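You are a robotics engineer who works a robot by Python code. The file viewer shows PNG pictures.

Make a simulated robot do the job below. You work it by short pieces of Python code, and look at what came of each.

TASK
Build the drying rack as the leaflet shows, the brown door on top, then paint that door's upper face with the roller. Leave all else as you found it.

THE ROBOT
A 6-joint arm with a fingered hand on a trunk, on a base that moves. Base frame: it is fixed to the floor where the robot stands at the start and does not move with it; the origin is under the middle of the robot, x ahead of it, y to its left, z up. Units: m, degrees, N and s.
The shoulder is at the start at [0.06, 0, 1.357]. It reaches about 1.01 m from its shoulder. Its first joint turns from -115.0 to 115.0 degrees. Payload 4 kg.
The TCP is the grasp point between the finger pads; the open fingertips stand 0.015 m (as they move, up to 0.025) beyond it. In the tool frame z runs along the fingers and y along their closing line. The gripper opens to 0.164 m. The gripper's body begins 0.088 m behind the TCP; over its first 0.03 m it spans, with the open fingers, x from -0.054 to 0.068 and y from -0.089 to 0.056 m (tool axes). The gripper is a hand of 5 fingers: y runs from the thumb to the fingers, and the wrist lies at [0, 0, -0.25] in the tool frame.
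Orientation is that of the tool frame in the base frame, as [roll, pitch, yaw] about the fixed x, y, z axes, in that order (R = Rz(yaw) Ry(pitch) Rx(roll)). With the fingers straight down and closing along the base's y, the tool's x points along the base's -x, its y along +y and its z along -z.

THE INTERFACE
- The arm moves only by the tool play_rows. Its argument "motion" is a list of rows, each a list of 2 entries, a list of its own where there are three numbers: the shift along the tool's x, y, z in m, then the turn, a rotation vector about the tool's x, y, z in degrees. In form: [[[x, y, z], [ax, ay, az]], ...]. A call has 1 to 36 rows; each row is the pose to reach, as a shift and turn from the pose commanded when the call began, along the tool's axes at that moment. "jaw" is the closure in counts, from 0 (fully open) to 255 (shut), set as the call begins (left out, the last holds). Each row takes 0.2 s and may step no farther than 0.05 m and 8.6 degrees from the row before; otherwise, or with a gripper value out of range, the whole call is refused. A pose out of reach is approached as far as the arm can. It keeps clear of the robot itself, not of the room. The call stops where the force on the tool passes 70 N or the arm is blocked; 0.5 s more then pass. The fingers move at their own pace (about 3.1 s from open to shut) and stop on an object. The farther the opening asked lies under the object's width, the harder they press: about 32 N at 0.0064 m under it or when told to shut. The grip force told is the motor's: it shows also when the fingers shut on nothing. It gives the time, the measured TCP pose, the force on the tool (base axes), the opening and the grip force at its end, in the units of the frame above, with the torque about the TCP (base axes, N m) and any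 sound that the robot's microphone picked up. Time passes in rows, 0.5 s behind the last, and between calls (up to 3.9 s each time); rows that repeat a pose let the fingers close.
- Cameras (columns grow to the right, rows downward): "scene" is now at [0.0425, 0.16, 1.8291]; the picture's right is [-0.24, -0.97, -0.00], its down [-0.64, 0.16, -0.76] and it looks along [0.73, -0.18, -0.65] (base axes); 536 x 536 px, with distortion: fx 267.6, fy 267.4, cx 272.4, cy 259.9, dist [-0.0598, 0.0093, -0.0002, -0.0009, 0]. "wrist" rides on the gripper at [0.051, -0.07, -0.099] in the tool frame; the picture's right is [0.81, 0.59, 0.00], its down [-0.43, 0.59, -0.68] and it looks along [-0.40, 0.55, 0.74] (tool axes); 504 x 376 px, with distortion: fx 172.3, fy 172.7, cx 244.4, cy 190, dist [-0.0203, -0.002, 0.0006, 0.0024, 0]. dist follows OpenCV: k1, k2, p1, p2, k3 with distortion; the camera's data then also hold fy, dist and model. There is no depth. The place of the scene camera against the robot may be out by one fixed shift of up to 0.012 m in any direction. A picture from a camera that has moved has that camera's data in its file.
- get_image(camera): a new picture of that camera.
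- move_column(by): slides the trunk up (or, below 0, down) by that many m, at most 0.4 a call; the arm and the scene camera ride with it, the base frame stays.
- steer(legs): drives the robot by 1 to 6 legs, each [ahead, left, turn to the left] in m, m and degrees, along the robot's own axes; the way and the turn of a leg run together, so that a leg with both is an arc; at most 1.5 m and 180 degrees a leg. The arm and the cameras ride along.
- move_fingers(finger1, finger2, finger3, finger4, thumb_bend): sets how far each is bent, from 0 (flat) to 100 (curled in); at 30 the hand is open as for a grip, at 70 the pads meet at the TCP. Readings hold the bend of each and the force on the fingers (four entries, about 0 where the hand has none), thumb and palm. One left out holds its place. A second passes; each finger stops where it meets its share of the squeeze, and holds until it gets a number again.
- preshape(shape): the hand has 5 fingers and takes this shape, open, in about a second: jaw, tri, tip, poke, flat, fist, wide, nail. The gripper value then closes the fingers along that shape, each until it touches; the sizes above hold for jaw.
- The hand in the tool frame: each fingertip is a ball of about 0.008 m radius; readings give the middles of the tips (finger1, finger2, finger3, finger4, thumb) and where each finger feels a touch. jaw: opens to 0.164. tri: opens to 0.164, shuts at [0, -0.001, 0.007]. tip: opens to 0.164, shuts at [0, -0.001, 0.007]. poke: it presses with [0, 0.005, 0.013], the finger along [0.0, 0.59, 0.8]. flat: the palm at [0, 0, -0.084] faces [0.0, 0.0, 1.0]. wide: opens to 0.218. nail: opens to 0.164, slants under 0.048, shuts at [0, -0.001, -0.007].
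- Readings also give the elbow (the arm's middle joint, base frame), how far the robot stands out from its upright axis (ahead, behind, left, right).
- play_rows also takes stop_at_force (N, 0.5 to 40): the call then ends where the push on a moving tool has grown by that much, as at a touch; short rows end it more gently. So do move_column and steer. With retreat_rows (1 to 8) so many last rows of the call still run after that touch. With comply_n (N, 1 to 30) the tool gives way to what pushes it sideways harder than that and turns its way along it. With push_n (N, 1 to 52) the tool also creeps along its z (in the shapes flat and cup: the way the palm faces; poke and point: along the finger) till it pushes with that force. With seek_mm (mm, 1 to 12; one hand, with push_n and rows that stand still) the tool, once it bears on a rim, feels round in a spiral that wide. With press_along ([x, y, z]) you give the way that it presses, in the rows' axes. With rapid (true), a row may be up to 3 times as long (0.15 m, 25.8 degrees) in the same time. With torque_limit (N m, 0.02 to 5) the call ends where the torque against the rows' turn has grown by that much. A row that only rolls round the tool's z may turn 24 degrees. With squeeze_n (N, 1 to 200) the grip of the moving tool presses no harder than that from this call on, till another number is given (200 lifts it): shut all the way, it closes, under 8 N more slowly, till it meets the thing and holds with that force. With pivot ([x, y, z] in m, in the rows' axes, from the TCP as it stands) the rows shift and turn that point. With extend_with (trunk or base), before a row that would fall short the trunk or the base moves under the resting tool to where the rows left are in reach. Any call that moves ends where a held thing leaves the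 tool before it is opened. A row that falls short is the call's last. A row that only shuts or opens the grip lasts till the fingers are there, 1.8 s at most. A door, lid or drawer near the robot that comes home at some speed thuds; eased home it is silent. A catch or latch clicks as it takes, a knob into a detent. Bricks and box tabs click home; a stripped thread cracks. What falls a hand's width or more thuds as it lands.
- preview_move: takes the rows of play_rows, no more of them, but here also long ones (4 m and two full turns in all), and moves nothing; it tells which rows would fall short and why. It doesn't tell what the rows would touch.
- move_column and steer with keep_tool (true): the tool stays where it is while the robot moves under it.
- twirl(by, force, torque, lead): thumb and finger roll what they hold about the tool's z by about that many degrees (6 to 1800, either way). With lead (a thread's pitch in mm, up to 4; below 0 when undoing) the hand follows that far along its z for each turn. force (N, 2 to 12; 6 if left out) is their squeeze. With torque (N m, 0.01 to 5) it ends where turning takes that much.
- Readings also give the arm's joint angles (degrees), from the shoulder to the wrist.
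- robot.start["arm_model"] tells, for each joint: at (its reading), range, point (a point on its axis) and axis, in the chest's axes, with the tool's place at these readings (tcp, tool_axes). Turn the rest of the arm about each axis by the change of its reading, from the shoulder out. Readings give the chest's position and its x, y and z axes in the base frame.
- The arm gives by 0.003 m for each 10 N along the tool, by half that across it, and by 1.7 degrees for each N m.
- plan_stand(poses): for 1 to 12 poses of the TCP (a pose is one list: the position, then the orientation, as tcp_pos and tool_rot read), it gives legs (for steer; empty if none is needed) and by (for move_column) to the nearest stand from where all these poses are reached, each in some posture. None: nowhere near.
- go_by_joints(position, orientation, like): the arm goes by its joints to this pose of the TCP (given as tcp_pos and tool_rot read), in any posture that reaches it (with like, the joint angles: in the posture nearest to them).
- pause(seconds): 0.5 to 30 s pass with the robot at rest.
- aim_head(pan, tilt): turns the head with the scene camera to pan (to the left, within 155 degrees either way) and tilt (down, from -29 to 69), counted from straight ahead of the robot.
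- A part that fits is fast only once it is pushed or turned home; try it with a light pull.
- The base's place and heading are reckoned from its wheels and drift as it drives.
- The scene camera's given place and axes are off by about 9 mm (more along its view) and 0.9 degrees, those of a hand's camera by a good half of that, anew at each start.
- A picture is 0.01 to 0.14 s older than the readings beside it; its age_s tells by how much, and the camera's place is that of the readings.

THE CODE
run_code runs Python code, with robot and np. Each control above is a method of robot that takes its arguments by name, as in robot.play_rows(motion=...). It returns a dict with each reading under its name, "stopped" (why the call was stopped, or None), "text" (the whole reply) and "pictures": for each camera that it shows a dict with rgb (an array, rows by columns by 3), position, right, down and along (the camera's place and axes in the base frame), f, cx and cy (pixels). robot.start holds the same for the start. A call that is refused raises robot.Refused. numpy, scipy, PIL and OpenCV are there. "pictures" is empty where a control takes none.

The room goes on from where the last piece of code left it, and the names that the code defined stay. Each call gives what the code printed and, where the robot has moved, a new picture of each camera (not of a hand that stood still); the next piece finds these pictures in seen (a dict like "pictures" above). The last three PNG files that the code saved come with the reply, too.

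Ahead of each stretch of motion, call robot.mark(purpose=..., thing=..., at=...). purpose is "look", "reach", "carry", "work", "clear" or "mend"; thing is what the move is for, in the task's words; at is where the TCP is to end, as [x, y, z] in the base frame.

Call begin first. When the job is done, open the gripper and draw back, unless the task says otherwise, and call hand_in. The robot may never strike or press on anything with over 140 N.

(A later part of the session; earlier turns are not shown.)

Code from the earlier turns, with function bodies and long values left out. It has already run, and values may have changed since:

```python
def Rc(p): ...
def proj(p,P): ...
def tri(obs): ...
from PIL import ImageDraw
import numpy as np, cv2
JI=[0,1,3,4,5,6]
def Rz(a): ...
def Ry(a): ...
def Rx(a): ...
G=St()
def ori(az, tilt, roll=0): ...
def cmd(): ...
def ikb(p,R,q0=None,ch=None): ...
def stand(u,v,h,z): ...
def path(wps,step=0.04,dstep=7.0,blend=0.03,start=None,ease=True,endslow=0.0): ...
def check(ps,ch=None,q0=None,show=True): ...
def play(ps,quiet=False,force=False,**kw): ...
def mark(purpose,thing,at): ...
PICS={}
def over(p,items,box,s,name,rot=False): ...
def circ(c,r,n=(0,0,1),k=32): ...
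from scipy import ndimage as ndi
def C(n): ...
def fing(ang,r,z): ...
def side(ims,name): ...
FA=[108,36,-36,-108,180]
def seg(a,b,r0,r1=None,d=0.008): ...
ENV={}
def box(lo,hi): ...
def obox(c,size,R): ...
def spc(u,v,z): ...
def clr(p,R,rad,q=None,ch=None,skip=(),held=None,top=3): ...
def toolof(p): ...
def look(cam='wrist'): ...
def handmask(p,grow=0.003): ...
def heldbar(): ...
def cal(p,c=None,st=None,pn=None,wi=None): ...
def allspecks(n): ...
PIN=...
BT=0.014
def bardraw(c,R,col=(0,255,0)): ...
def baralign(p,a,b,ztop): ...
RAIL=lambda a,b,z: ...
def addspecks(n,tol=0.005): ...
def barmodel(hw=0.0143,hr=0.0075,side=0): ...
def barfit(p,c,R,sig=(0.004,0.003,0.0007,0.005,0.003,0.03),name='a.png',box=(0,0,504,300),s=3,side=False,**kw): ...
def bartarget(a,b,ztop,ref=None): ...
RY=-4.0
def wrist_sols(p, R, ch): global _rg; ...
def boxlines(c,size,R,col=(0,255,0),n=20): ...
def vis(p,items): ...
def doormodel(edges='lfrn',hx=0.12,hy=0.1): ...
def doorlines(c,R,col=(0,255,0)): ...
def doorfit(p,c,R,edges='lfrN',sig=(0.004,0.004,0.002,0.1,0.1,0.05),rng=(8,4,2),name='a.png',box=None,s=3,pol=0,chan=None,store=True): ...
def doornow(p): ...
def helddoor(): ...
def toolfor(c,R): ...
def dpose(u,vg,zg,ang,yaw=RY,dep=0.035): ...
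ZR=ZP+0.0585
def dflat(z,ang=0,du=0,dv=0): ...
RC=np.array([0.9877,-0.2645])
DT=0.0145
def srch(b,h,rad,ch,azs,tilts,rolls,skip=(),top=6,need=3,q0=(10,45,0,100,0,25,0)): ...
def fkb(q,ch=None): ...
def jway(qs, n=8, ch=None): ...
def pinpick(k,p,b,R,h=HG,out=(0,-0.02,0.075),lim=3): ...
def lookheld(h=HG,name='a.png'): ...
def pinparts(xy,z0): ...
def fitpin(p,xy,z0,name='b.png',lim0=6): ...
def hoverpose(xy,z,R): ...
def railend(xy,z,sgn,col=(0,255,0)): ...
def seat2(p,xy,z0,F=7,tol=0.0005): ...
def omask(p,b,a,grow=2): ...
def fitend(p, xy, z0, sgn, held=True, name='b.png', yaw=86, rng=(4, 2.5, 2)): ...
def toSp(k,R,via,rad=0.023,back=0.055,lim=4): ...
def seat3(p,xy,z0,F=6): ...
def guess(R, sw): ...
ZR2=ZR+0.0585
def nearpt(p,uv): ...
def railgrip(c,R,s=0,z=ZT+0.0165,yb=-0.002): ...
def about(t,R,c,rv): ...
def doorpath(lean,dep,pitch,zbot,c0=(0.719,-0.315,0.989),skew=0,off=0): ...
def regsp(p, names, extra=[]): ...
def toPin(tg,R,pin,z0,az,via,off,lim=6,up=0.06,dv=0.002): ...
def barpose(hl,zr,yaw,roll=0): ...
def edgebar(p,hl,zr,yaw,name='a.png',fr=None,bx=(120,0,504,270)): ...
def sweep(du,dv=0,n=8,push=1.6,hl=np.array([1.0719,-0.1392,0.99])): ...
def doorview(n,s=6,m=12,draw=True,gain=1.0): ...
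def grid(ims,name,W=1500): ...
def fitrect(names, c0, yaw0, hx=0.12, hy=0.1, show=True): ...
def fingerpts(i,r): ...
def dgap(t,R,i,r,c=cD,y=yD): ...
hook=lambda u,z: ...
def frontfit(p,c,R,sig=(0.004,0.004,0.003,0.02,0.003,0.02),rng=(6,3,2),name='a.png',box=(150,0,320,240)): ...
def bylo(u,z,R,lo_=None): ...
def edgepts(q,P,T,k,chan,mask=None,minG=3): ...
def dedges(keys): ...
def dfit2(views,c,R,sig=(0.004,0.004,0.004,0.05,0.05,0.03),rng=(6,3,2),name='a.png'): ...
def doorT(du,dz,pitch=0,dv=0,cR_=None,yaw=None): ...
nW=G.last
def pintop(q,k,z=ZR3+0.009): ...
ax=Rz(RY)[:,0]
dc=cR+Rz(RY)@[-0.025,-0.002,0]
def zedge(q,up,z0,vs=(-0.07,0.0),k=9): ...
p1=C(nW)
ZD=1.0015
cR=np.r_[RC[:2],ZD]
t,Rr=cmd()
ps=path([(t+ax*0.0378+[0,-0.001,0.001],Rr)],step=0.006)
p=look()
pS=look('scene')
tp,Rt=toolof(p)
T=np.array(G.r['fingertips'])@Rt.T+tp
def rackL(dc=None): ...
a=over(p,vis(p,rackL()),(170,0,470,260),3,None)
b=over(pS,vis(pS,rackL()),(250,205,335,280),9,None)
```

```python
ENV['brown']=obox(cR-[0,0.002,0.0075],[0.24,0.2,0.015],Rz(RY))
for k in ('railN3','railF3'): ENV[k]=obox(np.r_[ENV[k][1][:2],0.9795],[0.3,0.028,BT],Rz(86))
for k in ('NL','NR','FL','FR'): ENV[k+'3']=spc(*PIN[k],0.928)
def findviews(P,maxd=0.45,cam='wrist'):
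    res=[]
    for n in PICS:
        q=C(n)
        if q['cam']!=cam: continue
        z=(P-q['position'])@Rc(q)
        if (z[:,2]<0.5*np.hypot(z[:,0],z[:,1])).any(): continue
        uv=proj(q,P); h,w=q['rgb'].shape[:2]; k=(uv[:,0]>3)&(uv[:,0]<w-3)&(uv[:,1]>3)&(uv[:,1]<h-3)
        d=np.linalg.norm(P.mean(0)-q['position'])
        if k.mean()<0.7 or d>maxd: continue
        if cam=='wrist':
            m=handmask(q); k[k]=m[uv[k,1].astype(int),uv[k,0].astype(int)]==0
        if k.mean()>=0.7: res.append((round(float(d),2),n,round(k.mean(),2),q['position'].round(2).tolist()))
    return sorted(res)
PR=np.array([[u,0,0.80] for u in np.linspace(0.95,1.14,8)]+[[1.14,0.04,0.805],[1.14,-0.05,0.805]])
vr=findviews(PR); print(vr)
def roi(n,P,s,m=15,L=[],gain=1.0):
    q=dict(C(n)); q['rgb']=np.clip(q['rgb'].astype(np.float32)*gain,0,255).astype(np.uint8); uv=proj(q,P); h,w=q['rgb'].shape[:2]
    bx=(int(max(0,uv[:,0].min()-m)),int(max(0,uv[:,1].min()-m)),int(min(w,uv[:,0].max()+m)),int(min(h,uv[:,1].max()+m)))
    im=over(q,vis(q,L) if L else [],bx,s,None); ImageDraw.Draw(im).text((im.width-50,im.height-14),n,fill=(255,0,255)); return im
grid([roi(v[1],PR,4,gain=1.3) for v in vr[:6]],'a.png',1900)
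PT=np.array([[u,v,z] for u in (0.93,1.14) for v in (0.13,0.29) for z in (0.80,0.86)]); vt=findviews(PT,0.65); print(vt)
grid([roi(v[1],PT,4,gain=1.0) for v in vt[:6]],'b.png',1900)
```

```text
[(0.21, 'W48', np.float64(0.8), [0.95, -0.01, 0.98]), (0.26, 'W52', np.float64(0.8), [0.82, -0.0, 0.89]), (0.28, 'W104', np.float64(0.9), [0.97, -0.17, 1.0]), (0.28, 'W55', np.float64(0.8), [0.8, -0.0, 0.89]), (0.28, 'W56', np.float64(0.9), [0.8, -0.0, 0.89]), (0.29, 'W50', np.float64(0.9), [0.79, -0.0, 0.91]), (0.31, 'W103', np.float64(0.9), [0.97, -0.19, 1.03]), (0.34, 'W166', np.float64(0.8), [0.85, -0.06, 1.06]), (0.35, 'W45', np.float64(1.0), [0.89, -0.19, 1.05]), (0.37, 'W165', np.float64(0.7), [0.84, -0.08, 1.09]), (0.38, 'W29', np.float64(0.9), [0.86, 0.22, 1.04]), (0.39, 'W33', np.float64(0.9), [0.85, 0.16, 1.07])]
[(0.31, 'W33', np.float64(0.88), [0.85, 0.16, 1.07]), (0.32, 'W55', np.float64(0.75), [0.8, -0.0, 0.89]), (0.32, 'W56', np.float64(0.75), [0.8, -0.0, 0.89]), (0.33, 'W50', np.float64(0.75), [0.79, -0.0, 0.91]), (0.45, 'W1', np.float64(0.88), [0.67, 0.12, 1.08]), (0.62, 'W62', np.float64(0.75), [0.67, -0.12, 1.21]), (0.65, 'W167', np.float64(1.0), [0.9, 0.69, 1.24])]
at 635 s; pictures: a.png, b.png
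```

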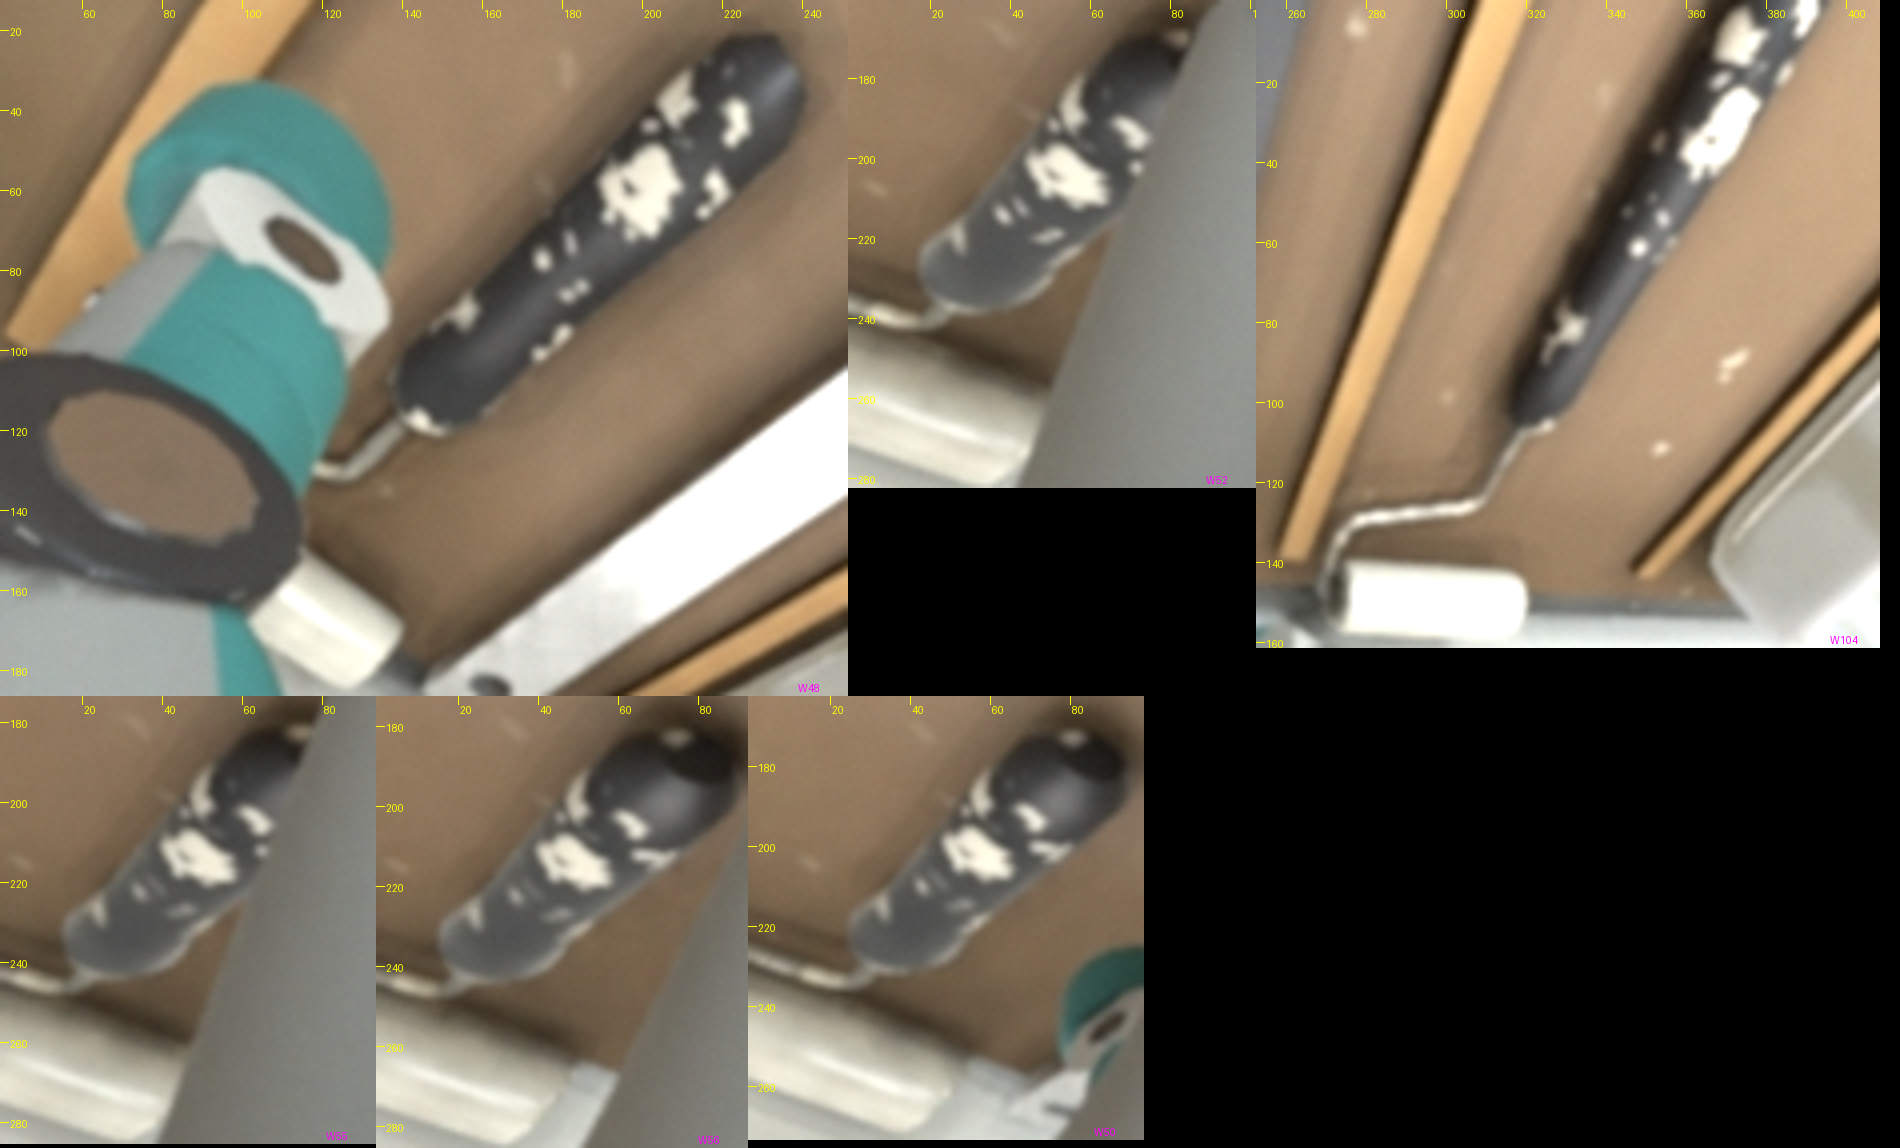

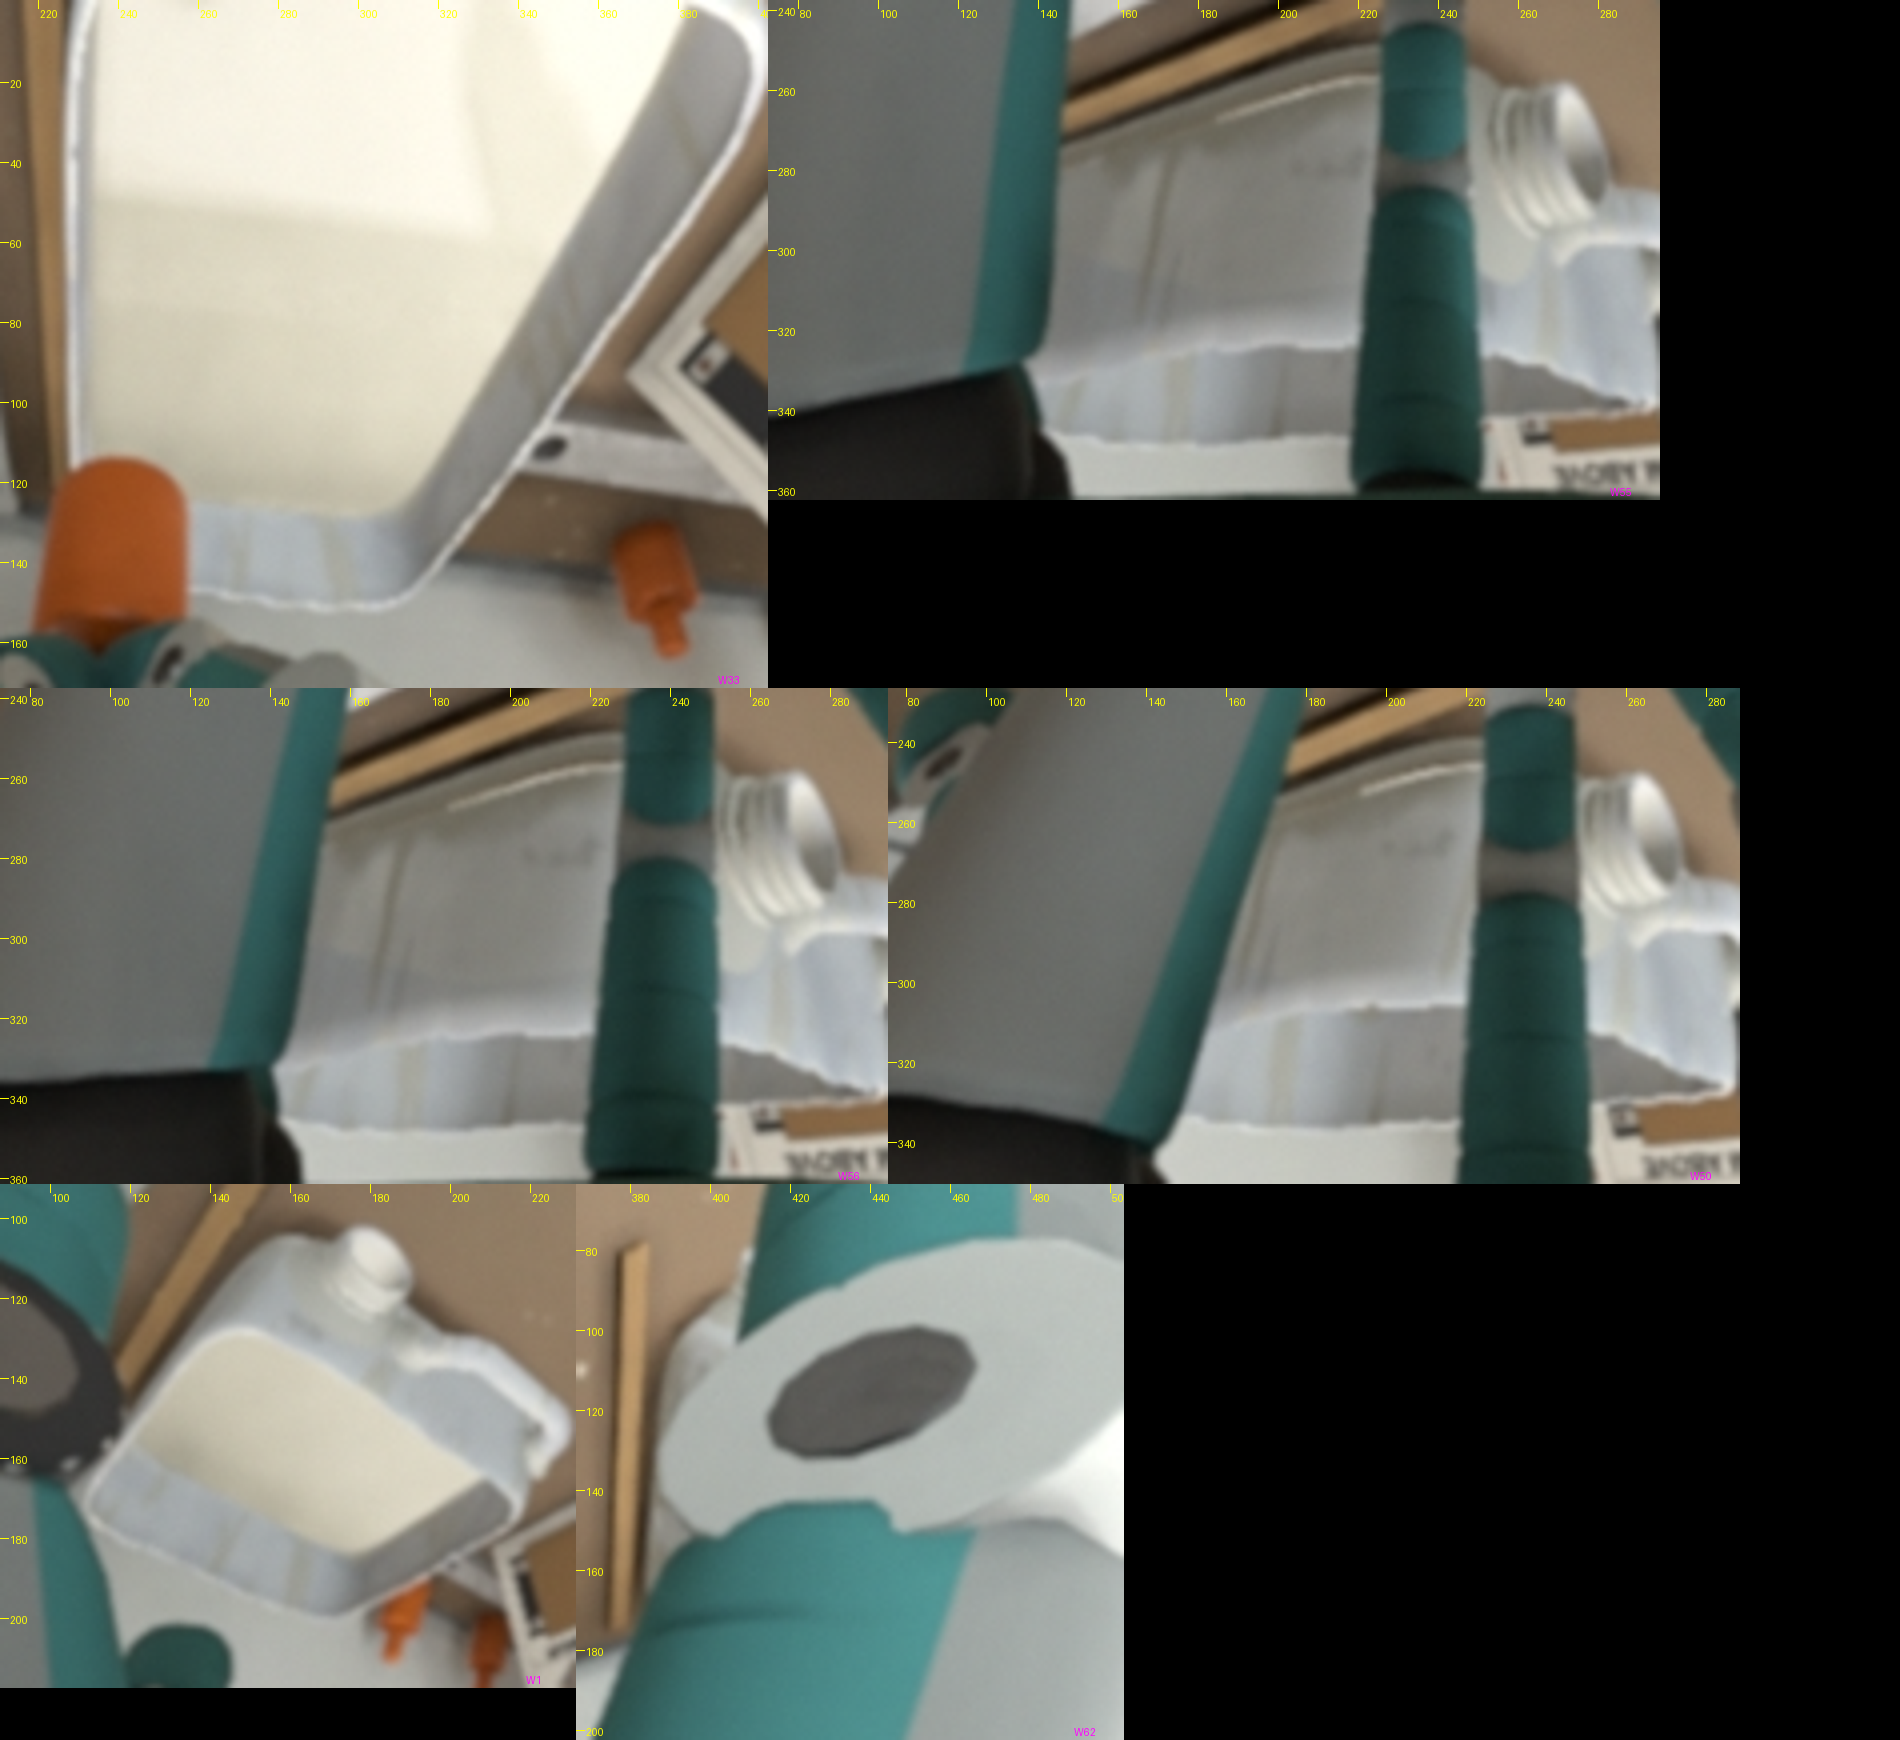

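```python
print('dot',tri([(C('W48'),[196.3,59.3]),(C('W104'),[366,34]),(C('W56'),[47.3,212.3]),(C('W50'),[52,201]),(C('W52'),[52,202.7])]))
print('bend',tri([(C('W48'),[126,130]),(C('W104'),[307.5,125]),(C('W56'),[15,245]),(C('W50'),[20,234])]))
print('wire root',tri([(C('W48'),[141.5,118]),(C('W104'),[320,106])]))
RO=dict(hu0=0.947,hu1=1.07,hv=-0.001,hz=0.802,hr=0.0115,su=1.14,sv=-0.003,sz=0.805,sr=0.016,sl=0.08,yaw=0)
def rollparts(c,R,M=None):
    # roller frame: origin sleeve centre, x from the butt toward the sleeve, y along the sleeve
    M=M or RM; X=R[:,0];Y=R[:,1]
    sl=[circ(c+Y*s*M['sl']/2,M['sr'],Y) for s in(-1,1)]
    hd=[circ(c+X*x,r,X) for x,r in M['prof']]
    wire=c+np.array(M['wire'])@R.T
    return sl,hd,wire
def rolldraw(c,R,M=None):
    sl,hd,wire=rollparts(c,R,M); w=np.concatenate([np.linspace(a,b,6) for a,b in zip(wire[:-1],wire[1:])])
    return [(a,(0,255,0)) for a in sl]+[(a,(255,255,0)) for a in hd]+[(w,(255,0,0))]
RM=dict(sr=0.016,sl=0.08,prof=[(-0.193,0.006),(-0.183,0.0115),(-0.15,0.012),(-0.11,0.0105),(-0.082,0.0115),(-0.072,0.006)],wire=[(-0.072,0,0),(-0.052,0,0),(-0.02,-0.05,0),(0,-0.05,0),(0,-0.04,0)])
cRo=np.array([1.14,-0.003,0.805]); RRo=Rz(0)@Ry(-1.2)
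grid([roi(n,PR,5,gain=1.3,L=rolldraw(cRo,RRo)) for n in ('W48','W104','W56','W166','W103')],'a.png',1900)
```

```text
dot (array([ 0.9882, -0.0032,  0.808 ]), [array([ 0.9, -0. ]), array([-1.2, -0.3]), array([-1.5,  0.6]), array([ 1.7, -0. ]), array([-0.9,  0.9])])
bend (array([ 1.097 , -0.0019,  0.8033]), [array([-1.6, -0.2]), array([-0.3, -1. ]), array([-1.2,  1.2]), array([2.5, 0.1])])
wire root (array([1.0687, 0.0006, 0.8044]), [array([ 0.7, -1. ]), array([-0.1,  1. ])])
at 635 s; pictures: a.png
```

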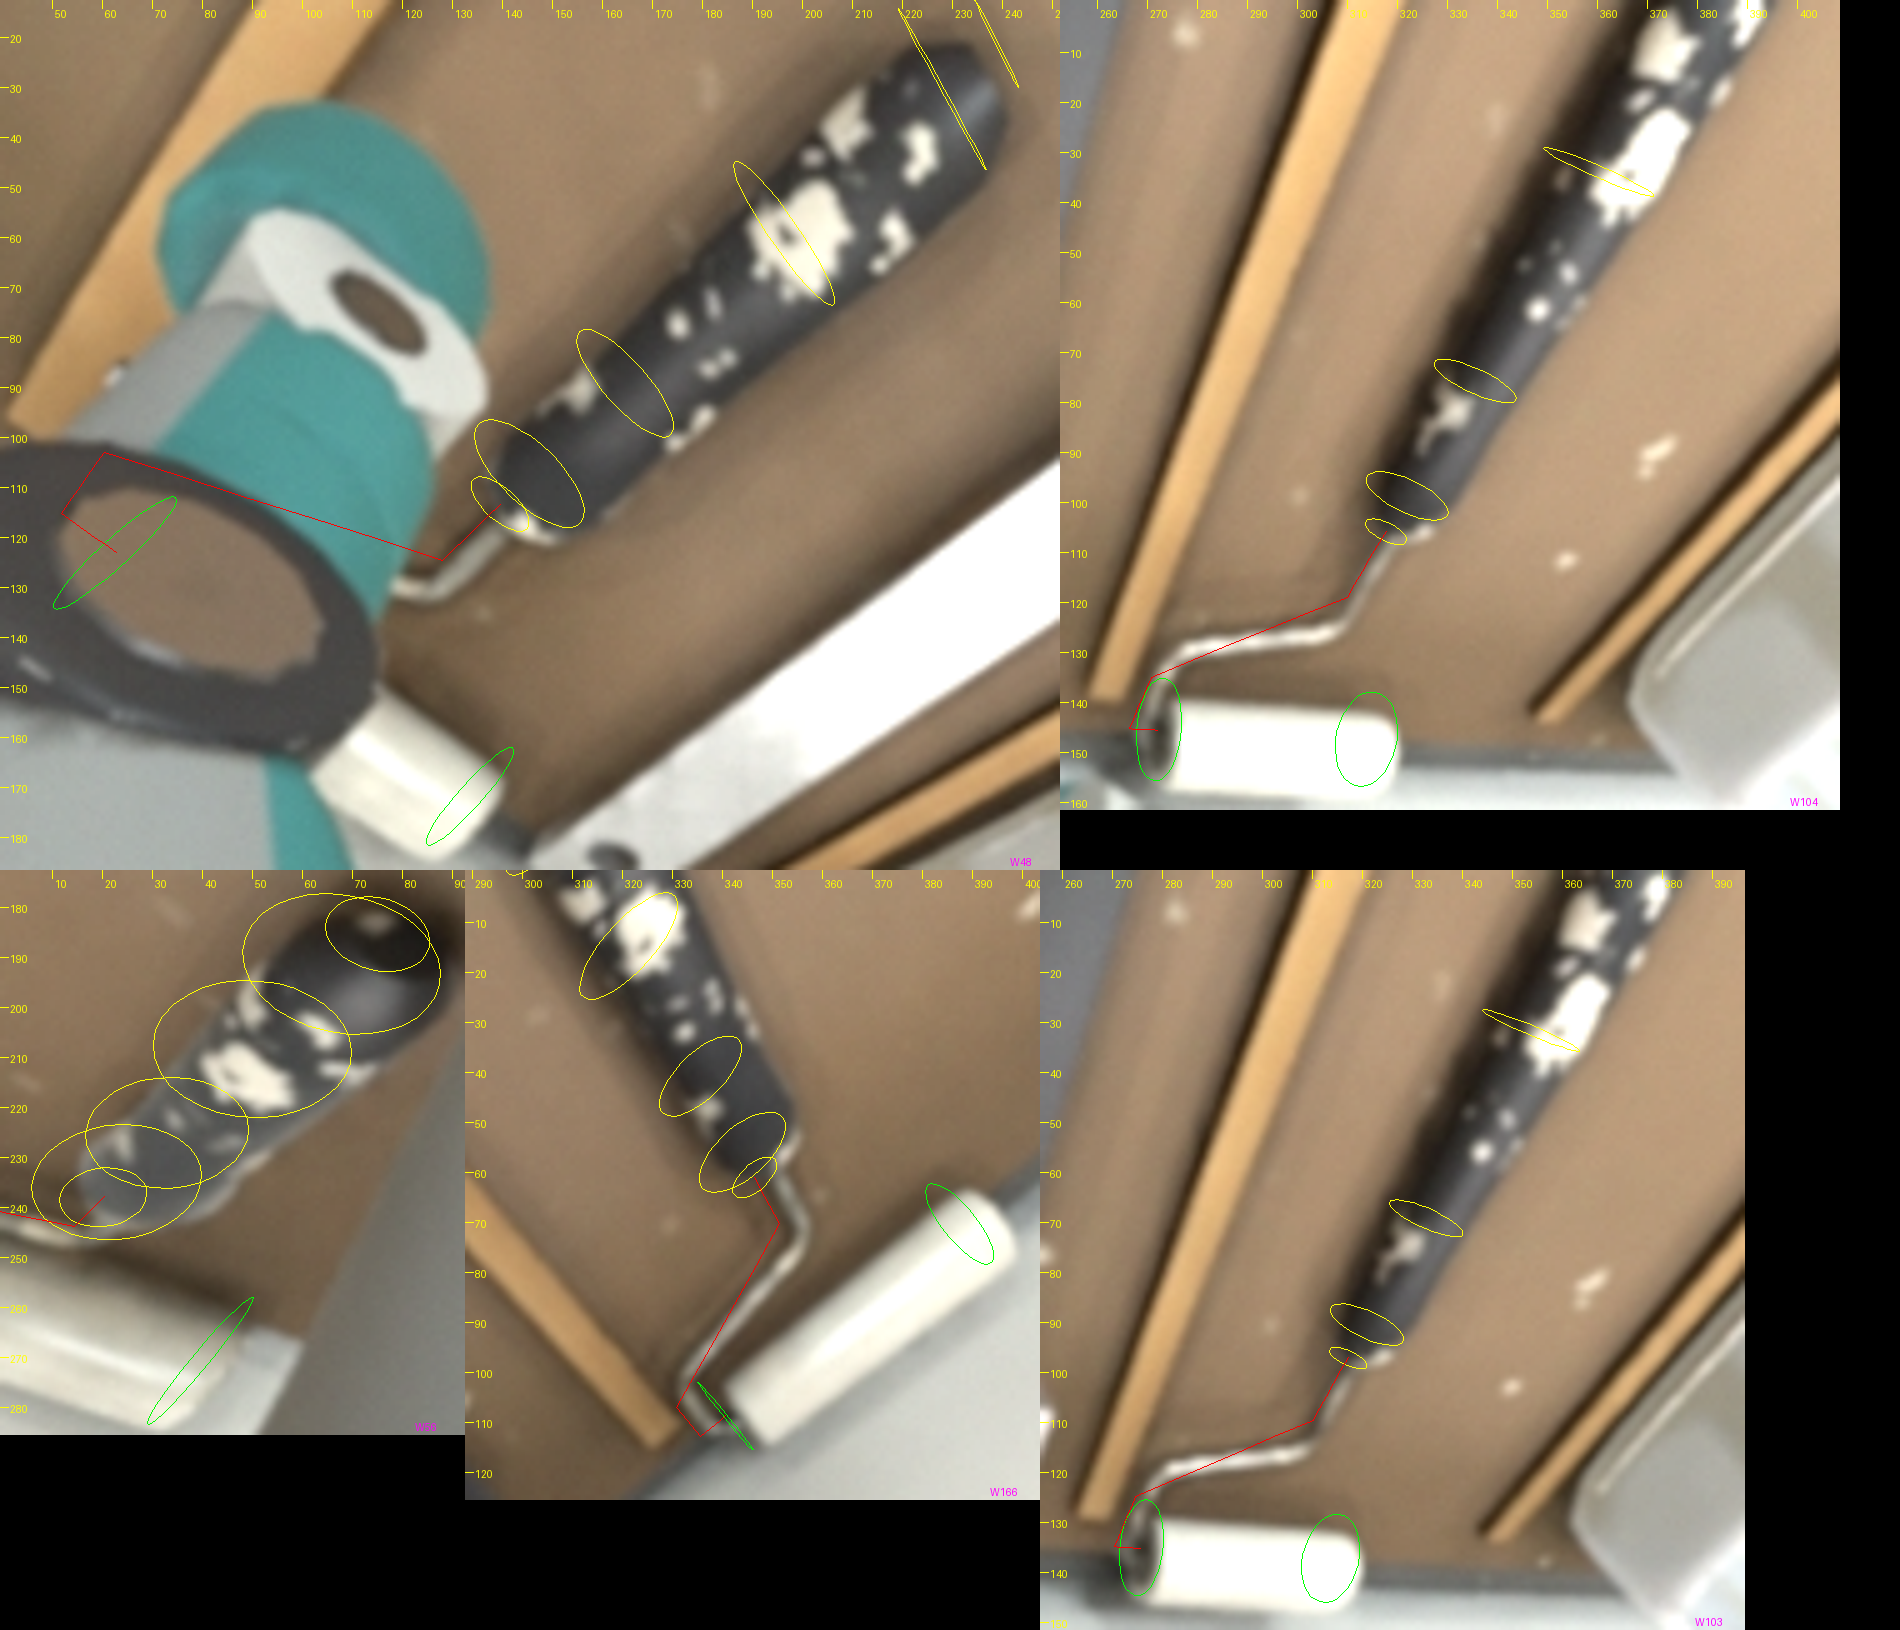

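```python
RM=dict(sr=0.015,sl=0.08,prof=[(-0.193,0.006),(-0.183,0.011),(-0.155,0.0118),(-0.11,0.0098),(-0.085,0.0112),(-0.075,0.008)],wire=[(-0.075,0,0),(-0.046,0,0),(-0.027,-0.047,0),(0,-0.047,0),(0,-0.04,0)])
cRo=np.array([1.1435,0.0,0.8043]); RRo=Rz(0)@Ry(-1.2)
grid([roi(n,PR,4,gain=1.3,L=rolldraw(cRo,RRo)) for n in ('W48','W104','W56','W166','W103','W45')],'a.png',1900)
def rrect(u0,u1,v0,v1,z,r=0.02):
    P=[]
    for (cu,cv,a0) in ((u1-r,v1-r,0),(u0+r,v1-r,90),(u0+r,v0+r,180),(u1-r,v0+r,270)):
        a=np.radians(a0+np.linspace(0,90,7)); P.append(np.c_[cu+r*np.cos(a),cv+r*np.sin(a),a*0+z])
    P=np.concatenate(P); P=np.r_[P,P[:1]]; return np.concatenate([np.linspace(a,b,4) for a,b in zip(P[:-1],P[1:])])
TR=(0.93,1.145,0.13,0.29)
L=[(rrect(*TR,0.858),(0,255,0)),(rrect(*TR,0.81),(255,0,0))]
PT2=np.array([[u,v,z] for u in (0.90,1.15) for v in (0.12,0.30) for z in (0.79,0.86)])
grid([roi('W33',PT2,3,L=L),roi('W1',PT2,5,L=L),roi('W167',PT2,6,L=L),roi('S203',PT2,8,L=L,m=8),roi('S192',PT2,7,L=L,m=8),roi('W56',PT2,3,L=L)],'b.png',1900)
```

```text
at 635 s; pictures: a.png, b.png
```

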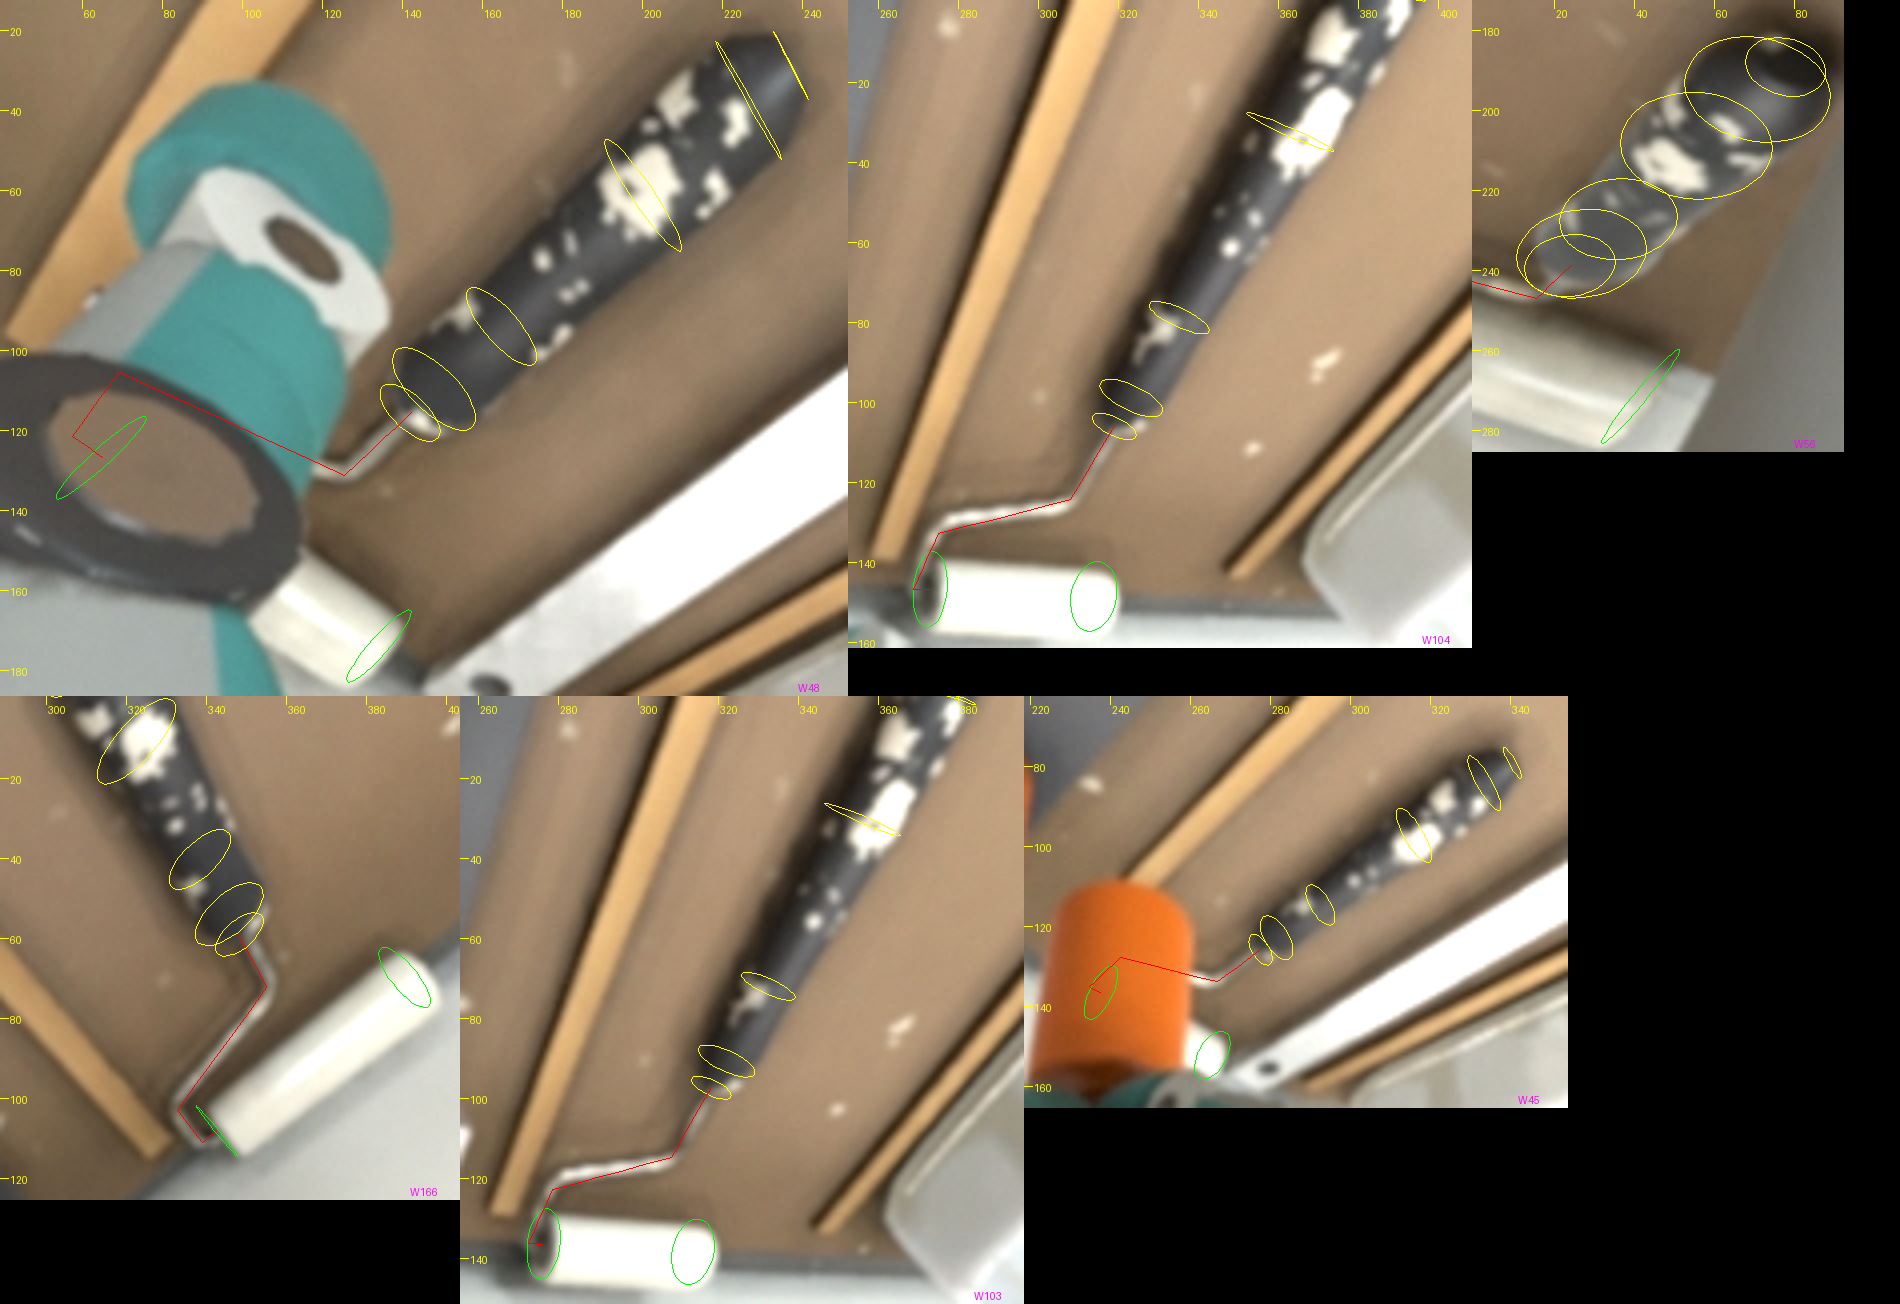

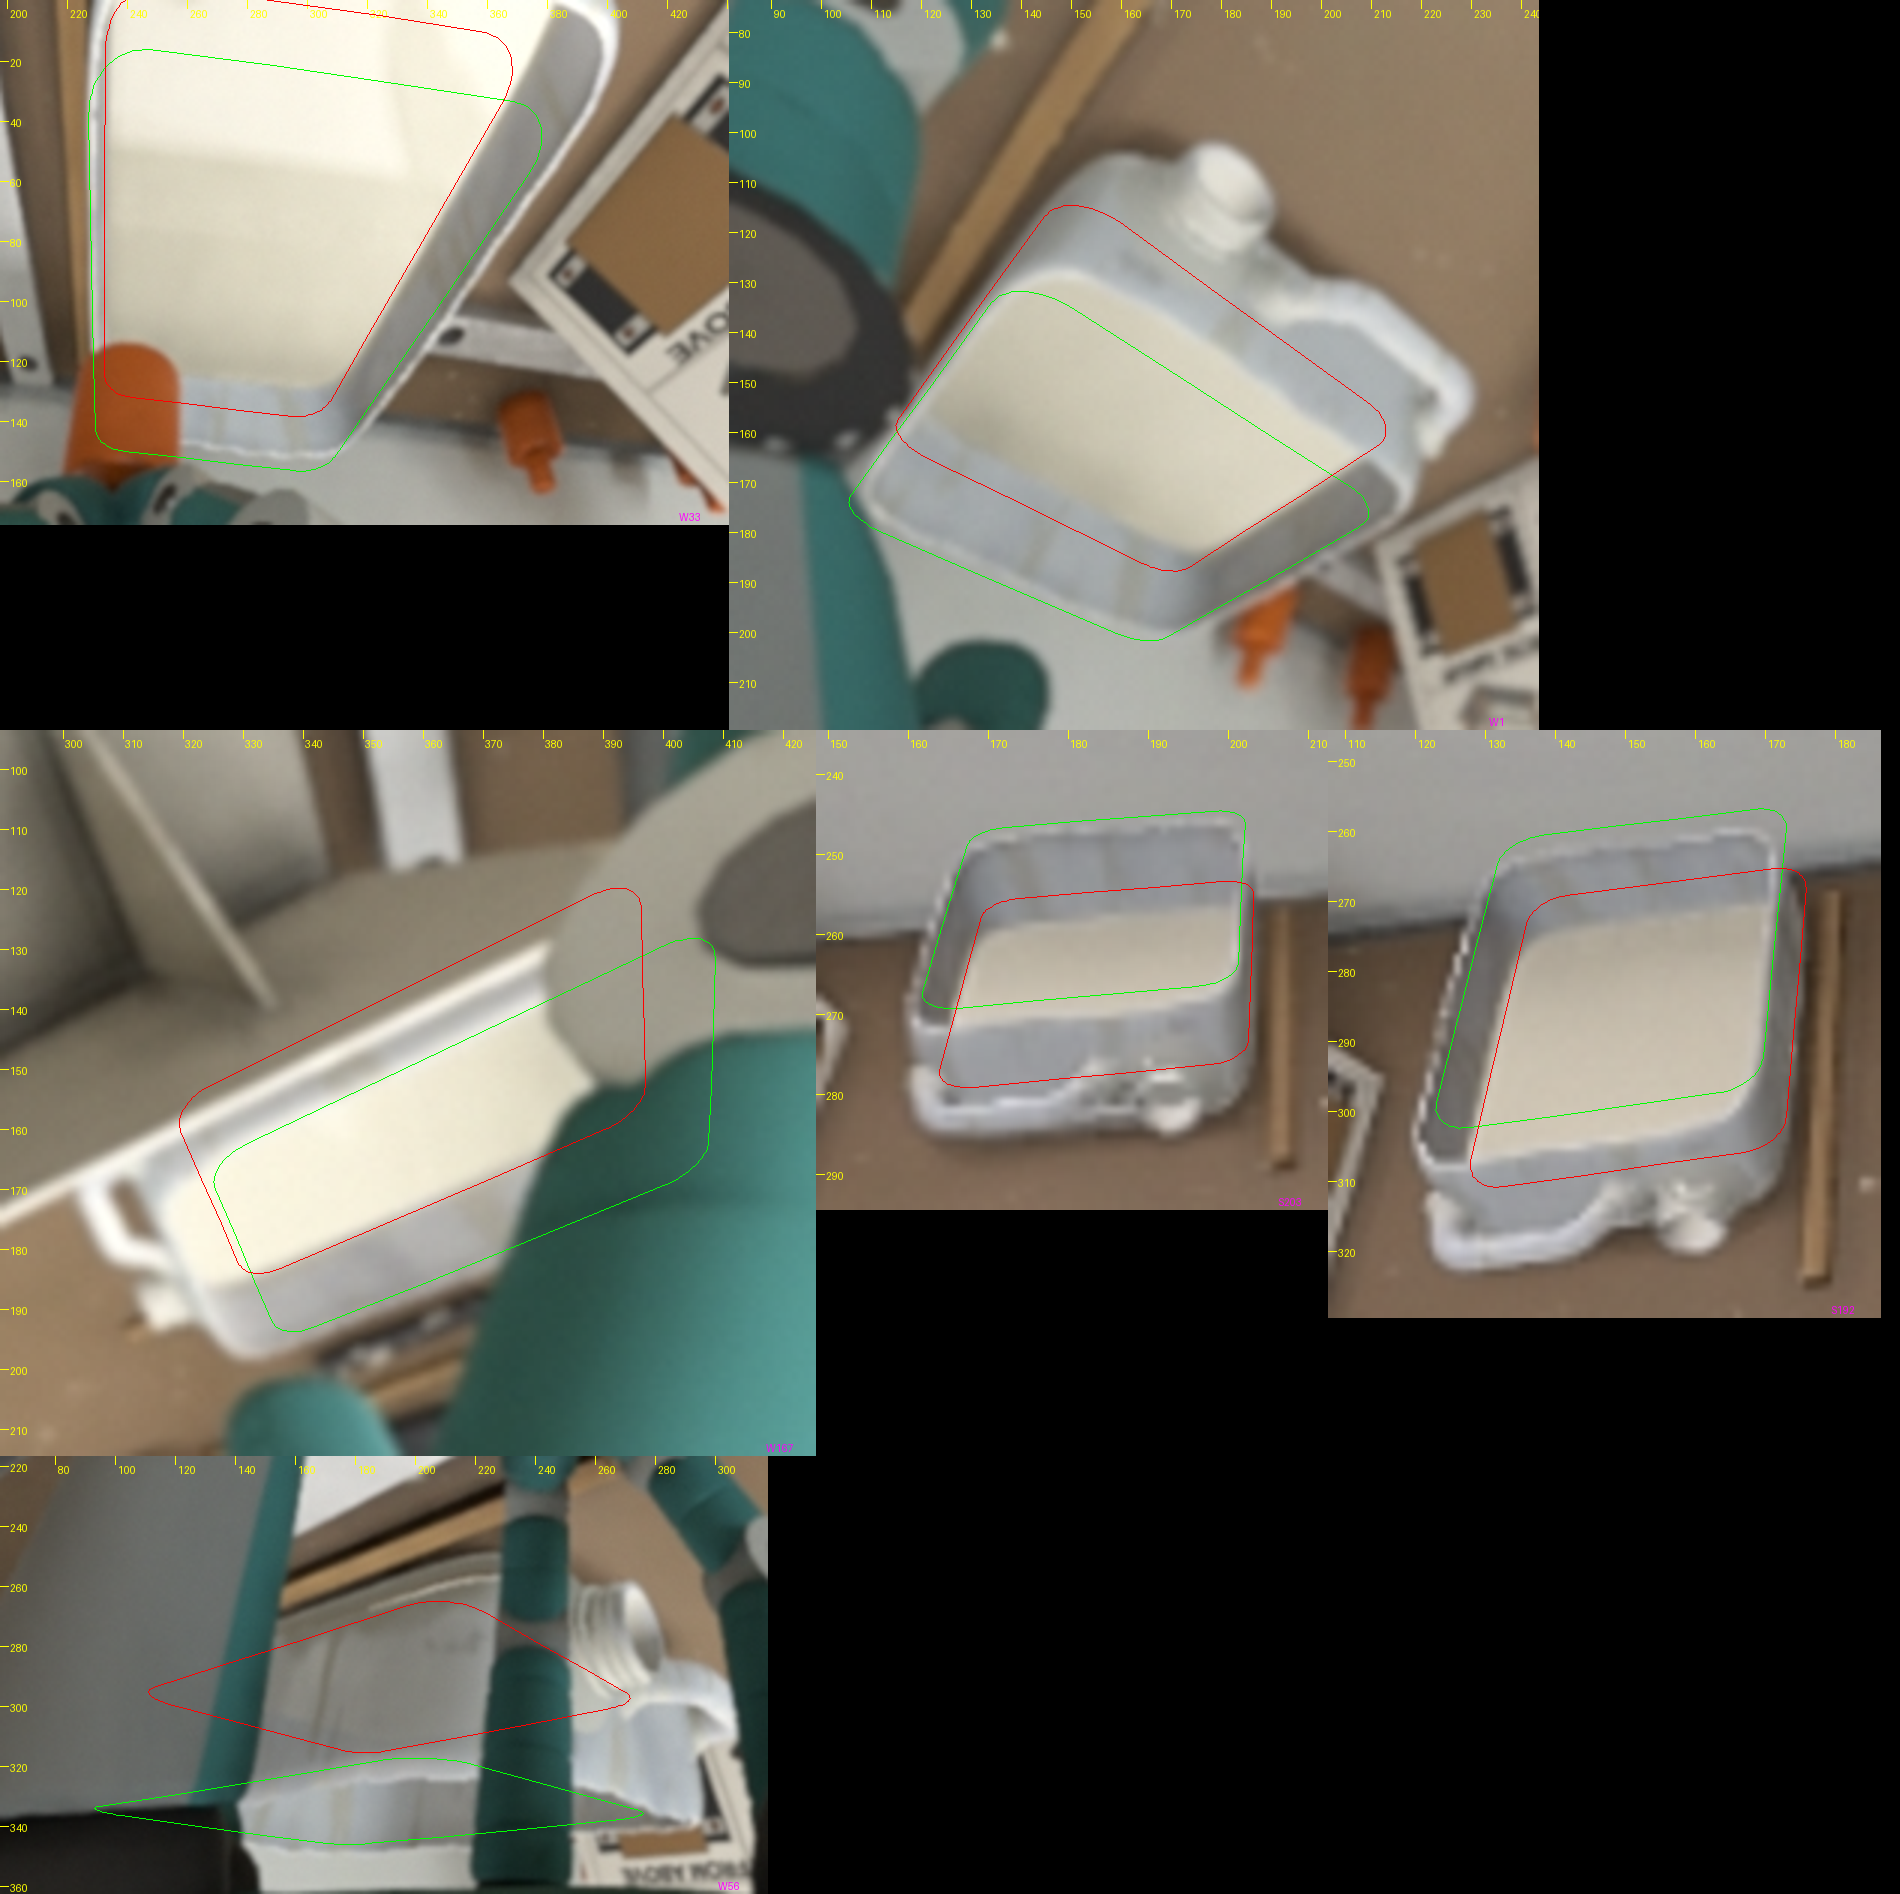

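```python
TR=(0.90,1.122,0.13,0.296); L=[(rrect(*TR,0.862),(0,255,0)),(rrect(*TR,0.804),(255,0,0))]
grid([roi('W33',PT2,2,L=L),roi('W1',PT2,4,L=L),roi('S203',PT2,8,L=L,m=8),roi('S192',PT2,7,L=L,m=8),roi('W56',PT2,3,L=L)],'b.png',1500)
ENV.pop('tray',None); ENV.pop('tray2',None); ENV.pop('roller',None); ENV.pop('sleeve',None)
ENV['trF']=box([0.855,0.125,0.785],[0.905,0.30,0.865]); ENV['trB']=box([1.118,0.125,0.785],[1.13,0.30,0.865]); ENV['trR']=box([0.90,0.122,0.785],[1.13,0.134,0.865]); ENV['trL']=box([0.90,0.292,0.785],[1.13,0.30,0.865])
RGr=ori(0,15,36); print([(RGr@np.array(fing(a,0.03,0))).round(3).tolist() for a in FA])
hx=cRo+RRo@[-0.144,0,0]; gR=np.array([hx[0],hx[1],0.7978+0.0248*np.sin(np.radians(15))])-RGr[:,2]*0.007; print(hx,gR)
G.rc=RGr.T@(cRo-gR); G.rR=RGr.T@RRo
def rollT(c,inc,yaw=0,roll=0):
    Rw=Rz(yaw)@Ry(inc)@Rx(roll); Rt=Rw@G.rR.T; return np.array(c,float)-Rt@G.rc,Rt
def heldroll():
    S=[seg([-0.185,0,0],[-0.08,0,0],0.0118),seg([0,-0.028,0],[0,0.028,0],0.015),seg([0,-0.04,0],[0,0.04,0],0.008)]+[seg(a,b,0.003) for a,b in zip(RM['wire'][:-1],RM['wire'][1:])]
    S=np.concatenate(S); return np.c_[G.rc+S[:,:3]@G.rR.T,S[:,3]]
RR5=[0.031,0.019,0.064,0.019,0.031]
for bv,bz in ((-0.01,1.22),(-0.01,1.27),(-0.04,1.25)):
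    ch=stand(0.243,bv,0,bz); print(bv,bz)
    T=[('pick',(gR,RGr)),('tray far',rollT([1.085,0.213,0.807],23)),('tray mid',rollT([1.05,0.213,0.807],26)),('tray near',rollT([1.02,0.213,0.807],31)),('over',rollT([1.05,0.213,0.89],18))]
    T+=[('door %g %g'%(a,b),rollT(cR+Rz(RY)@[a,b,0.015],12,RY)) for a,b in((0.12,0.065),(0.12,-0.065),(-0.12,-0.065))]
    for nm,(t,R) in T:
        q,e=ikb(t,R,[0,50,0,60,0,60,-36],ch); print('  ',nm,round(e,1),q[JI].round(0),clr(t,R,RR5,q,ch,held=heldroll(),skip=('table','table2'),top=3) if bz==1.22 else '')
```

```text
[[-0.023, 0.018, -0.006], [0.009, 0.029, 0.002], [0.029, 0.0, 0.008], [0.009, -0.029, 0.002], [-0.023, -0.018, -0.006]]
[0.9995 0.     0.8013] [0.9977 0.     0.811 ]
-0.01 1.22
   pick 0.0 [ -1.  65.  74.  -0.  26. -35.] [(9.9, 'stripR', 'held'), (24.5, 'wall', 'held'), (38.6, 'apron', 'held')]
   tray far 0.0 [-18.  76.  42.   3.  71. -19.] [(5.5, 'trF', 'held'), (18.0, 'trB', 'held'), (29.0, 'trR', 'held')]
   tray mid 0.0 [-18.  71.  51.   4.  70. -20.] [(0.0, 'trF', 'held'), (29.0, 'trR', 'held'), (31.0, 'trL', 'held')]
   tray near 0.0 [-18.  69.  52.   6.  75. -20.] [(-2.3, 'trF', 'held'), (29.0, 'trR', 'held'), (31.0, 'trL', 'held')]
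   over 0.0 [-19.  56.  69.   2.  60. -17.] [(37.6, 'trR', 'held'), (38.3, 'trL', 'held'), (56.8, 'trF', 'held')]
   door 0.12 0.065 0.0 [ 16.  51.  60.   0.  67. -48.] [(-0.0, 'brown', 'held'), (19.7, 'sill', 'held'), (28.3, 'railF3', 'held')]
   door 0.12 -0.065 0.0 [ 26.  60.  44.   1.  75. -58.] [(-0.0, 'brown', 'held'), (24.0, 'FR3', 'held'), (28.3, 'railF3', 'held')]
   door -0.12 -0.065 0.0 [ 36.  23. 106.   1.  50. -69.] [(0.0, 'brown', 'held'), (28.0, 'railN3', 'held'), (39.0, 'NR3', 'held')]
-0.01 1.27
   pick 0.0 [ -1.  72.  69.  -1.  24. -35.] 
   tray far 0.0 [-18.  82.  36.   3.  70. -19.] 
   tray mid 0.0 [-18.  77.  47.   4.  68. -20.] 
   tray near 0.0 [-18.  75.  48.   6.  73. -20.] 
   over 0.0 [-19.  61.  67.   2.  56. -18.] 
   door 0.12 0.065 0.0 [ 16.  54.  62.   0.  62. -48.] 
   door 0.12 -0.065 0.0 [ 26.  63.  46.   1.  70. -58.] 
   door -0.12 -0.065 0.0 [ 36.  28. 107.   1.  43. -69.] 
-0.04 1.25
   pick 0.0 [ -4.  69.  71.  -2.  25. -31.] 
   tray far 0.0 [-20.  83.  32.   3.  74. -17.] 
   tray mid 0.0 [-21.  77.  44.   5.  71. -17.] 
   tray near 0.0 [-21.  75.  45.   6.  76. -18.] 
   over 0.0 [-22.  60.  64.   2.  59. -15.] 
   door 0.12 0.065 0.0 [ 13.  51.  64.   0.  63. -46.] 
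   door 0.12 -0.065 0.0 [ 24.  58.  51.   1.  69. -56.] 
   door -0.12 -0.065 0.0 [ 33.  24. 110.   1.  45. -66.]
at 635 s; pictures: b.png
```

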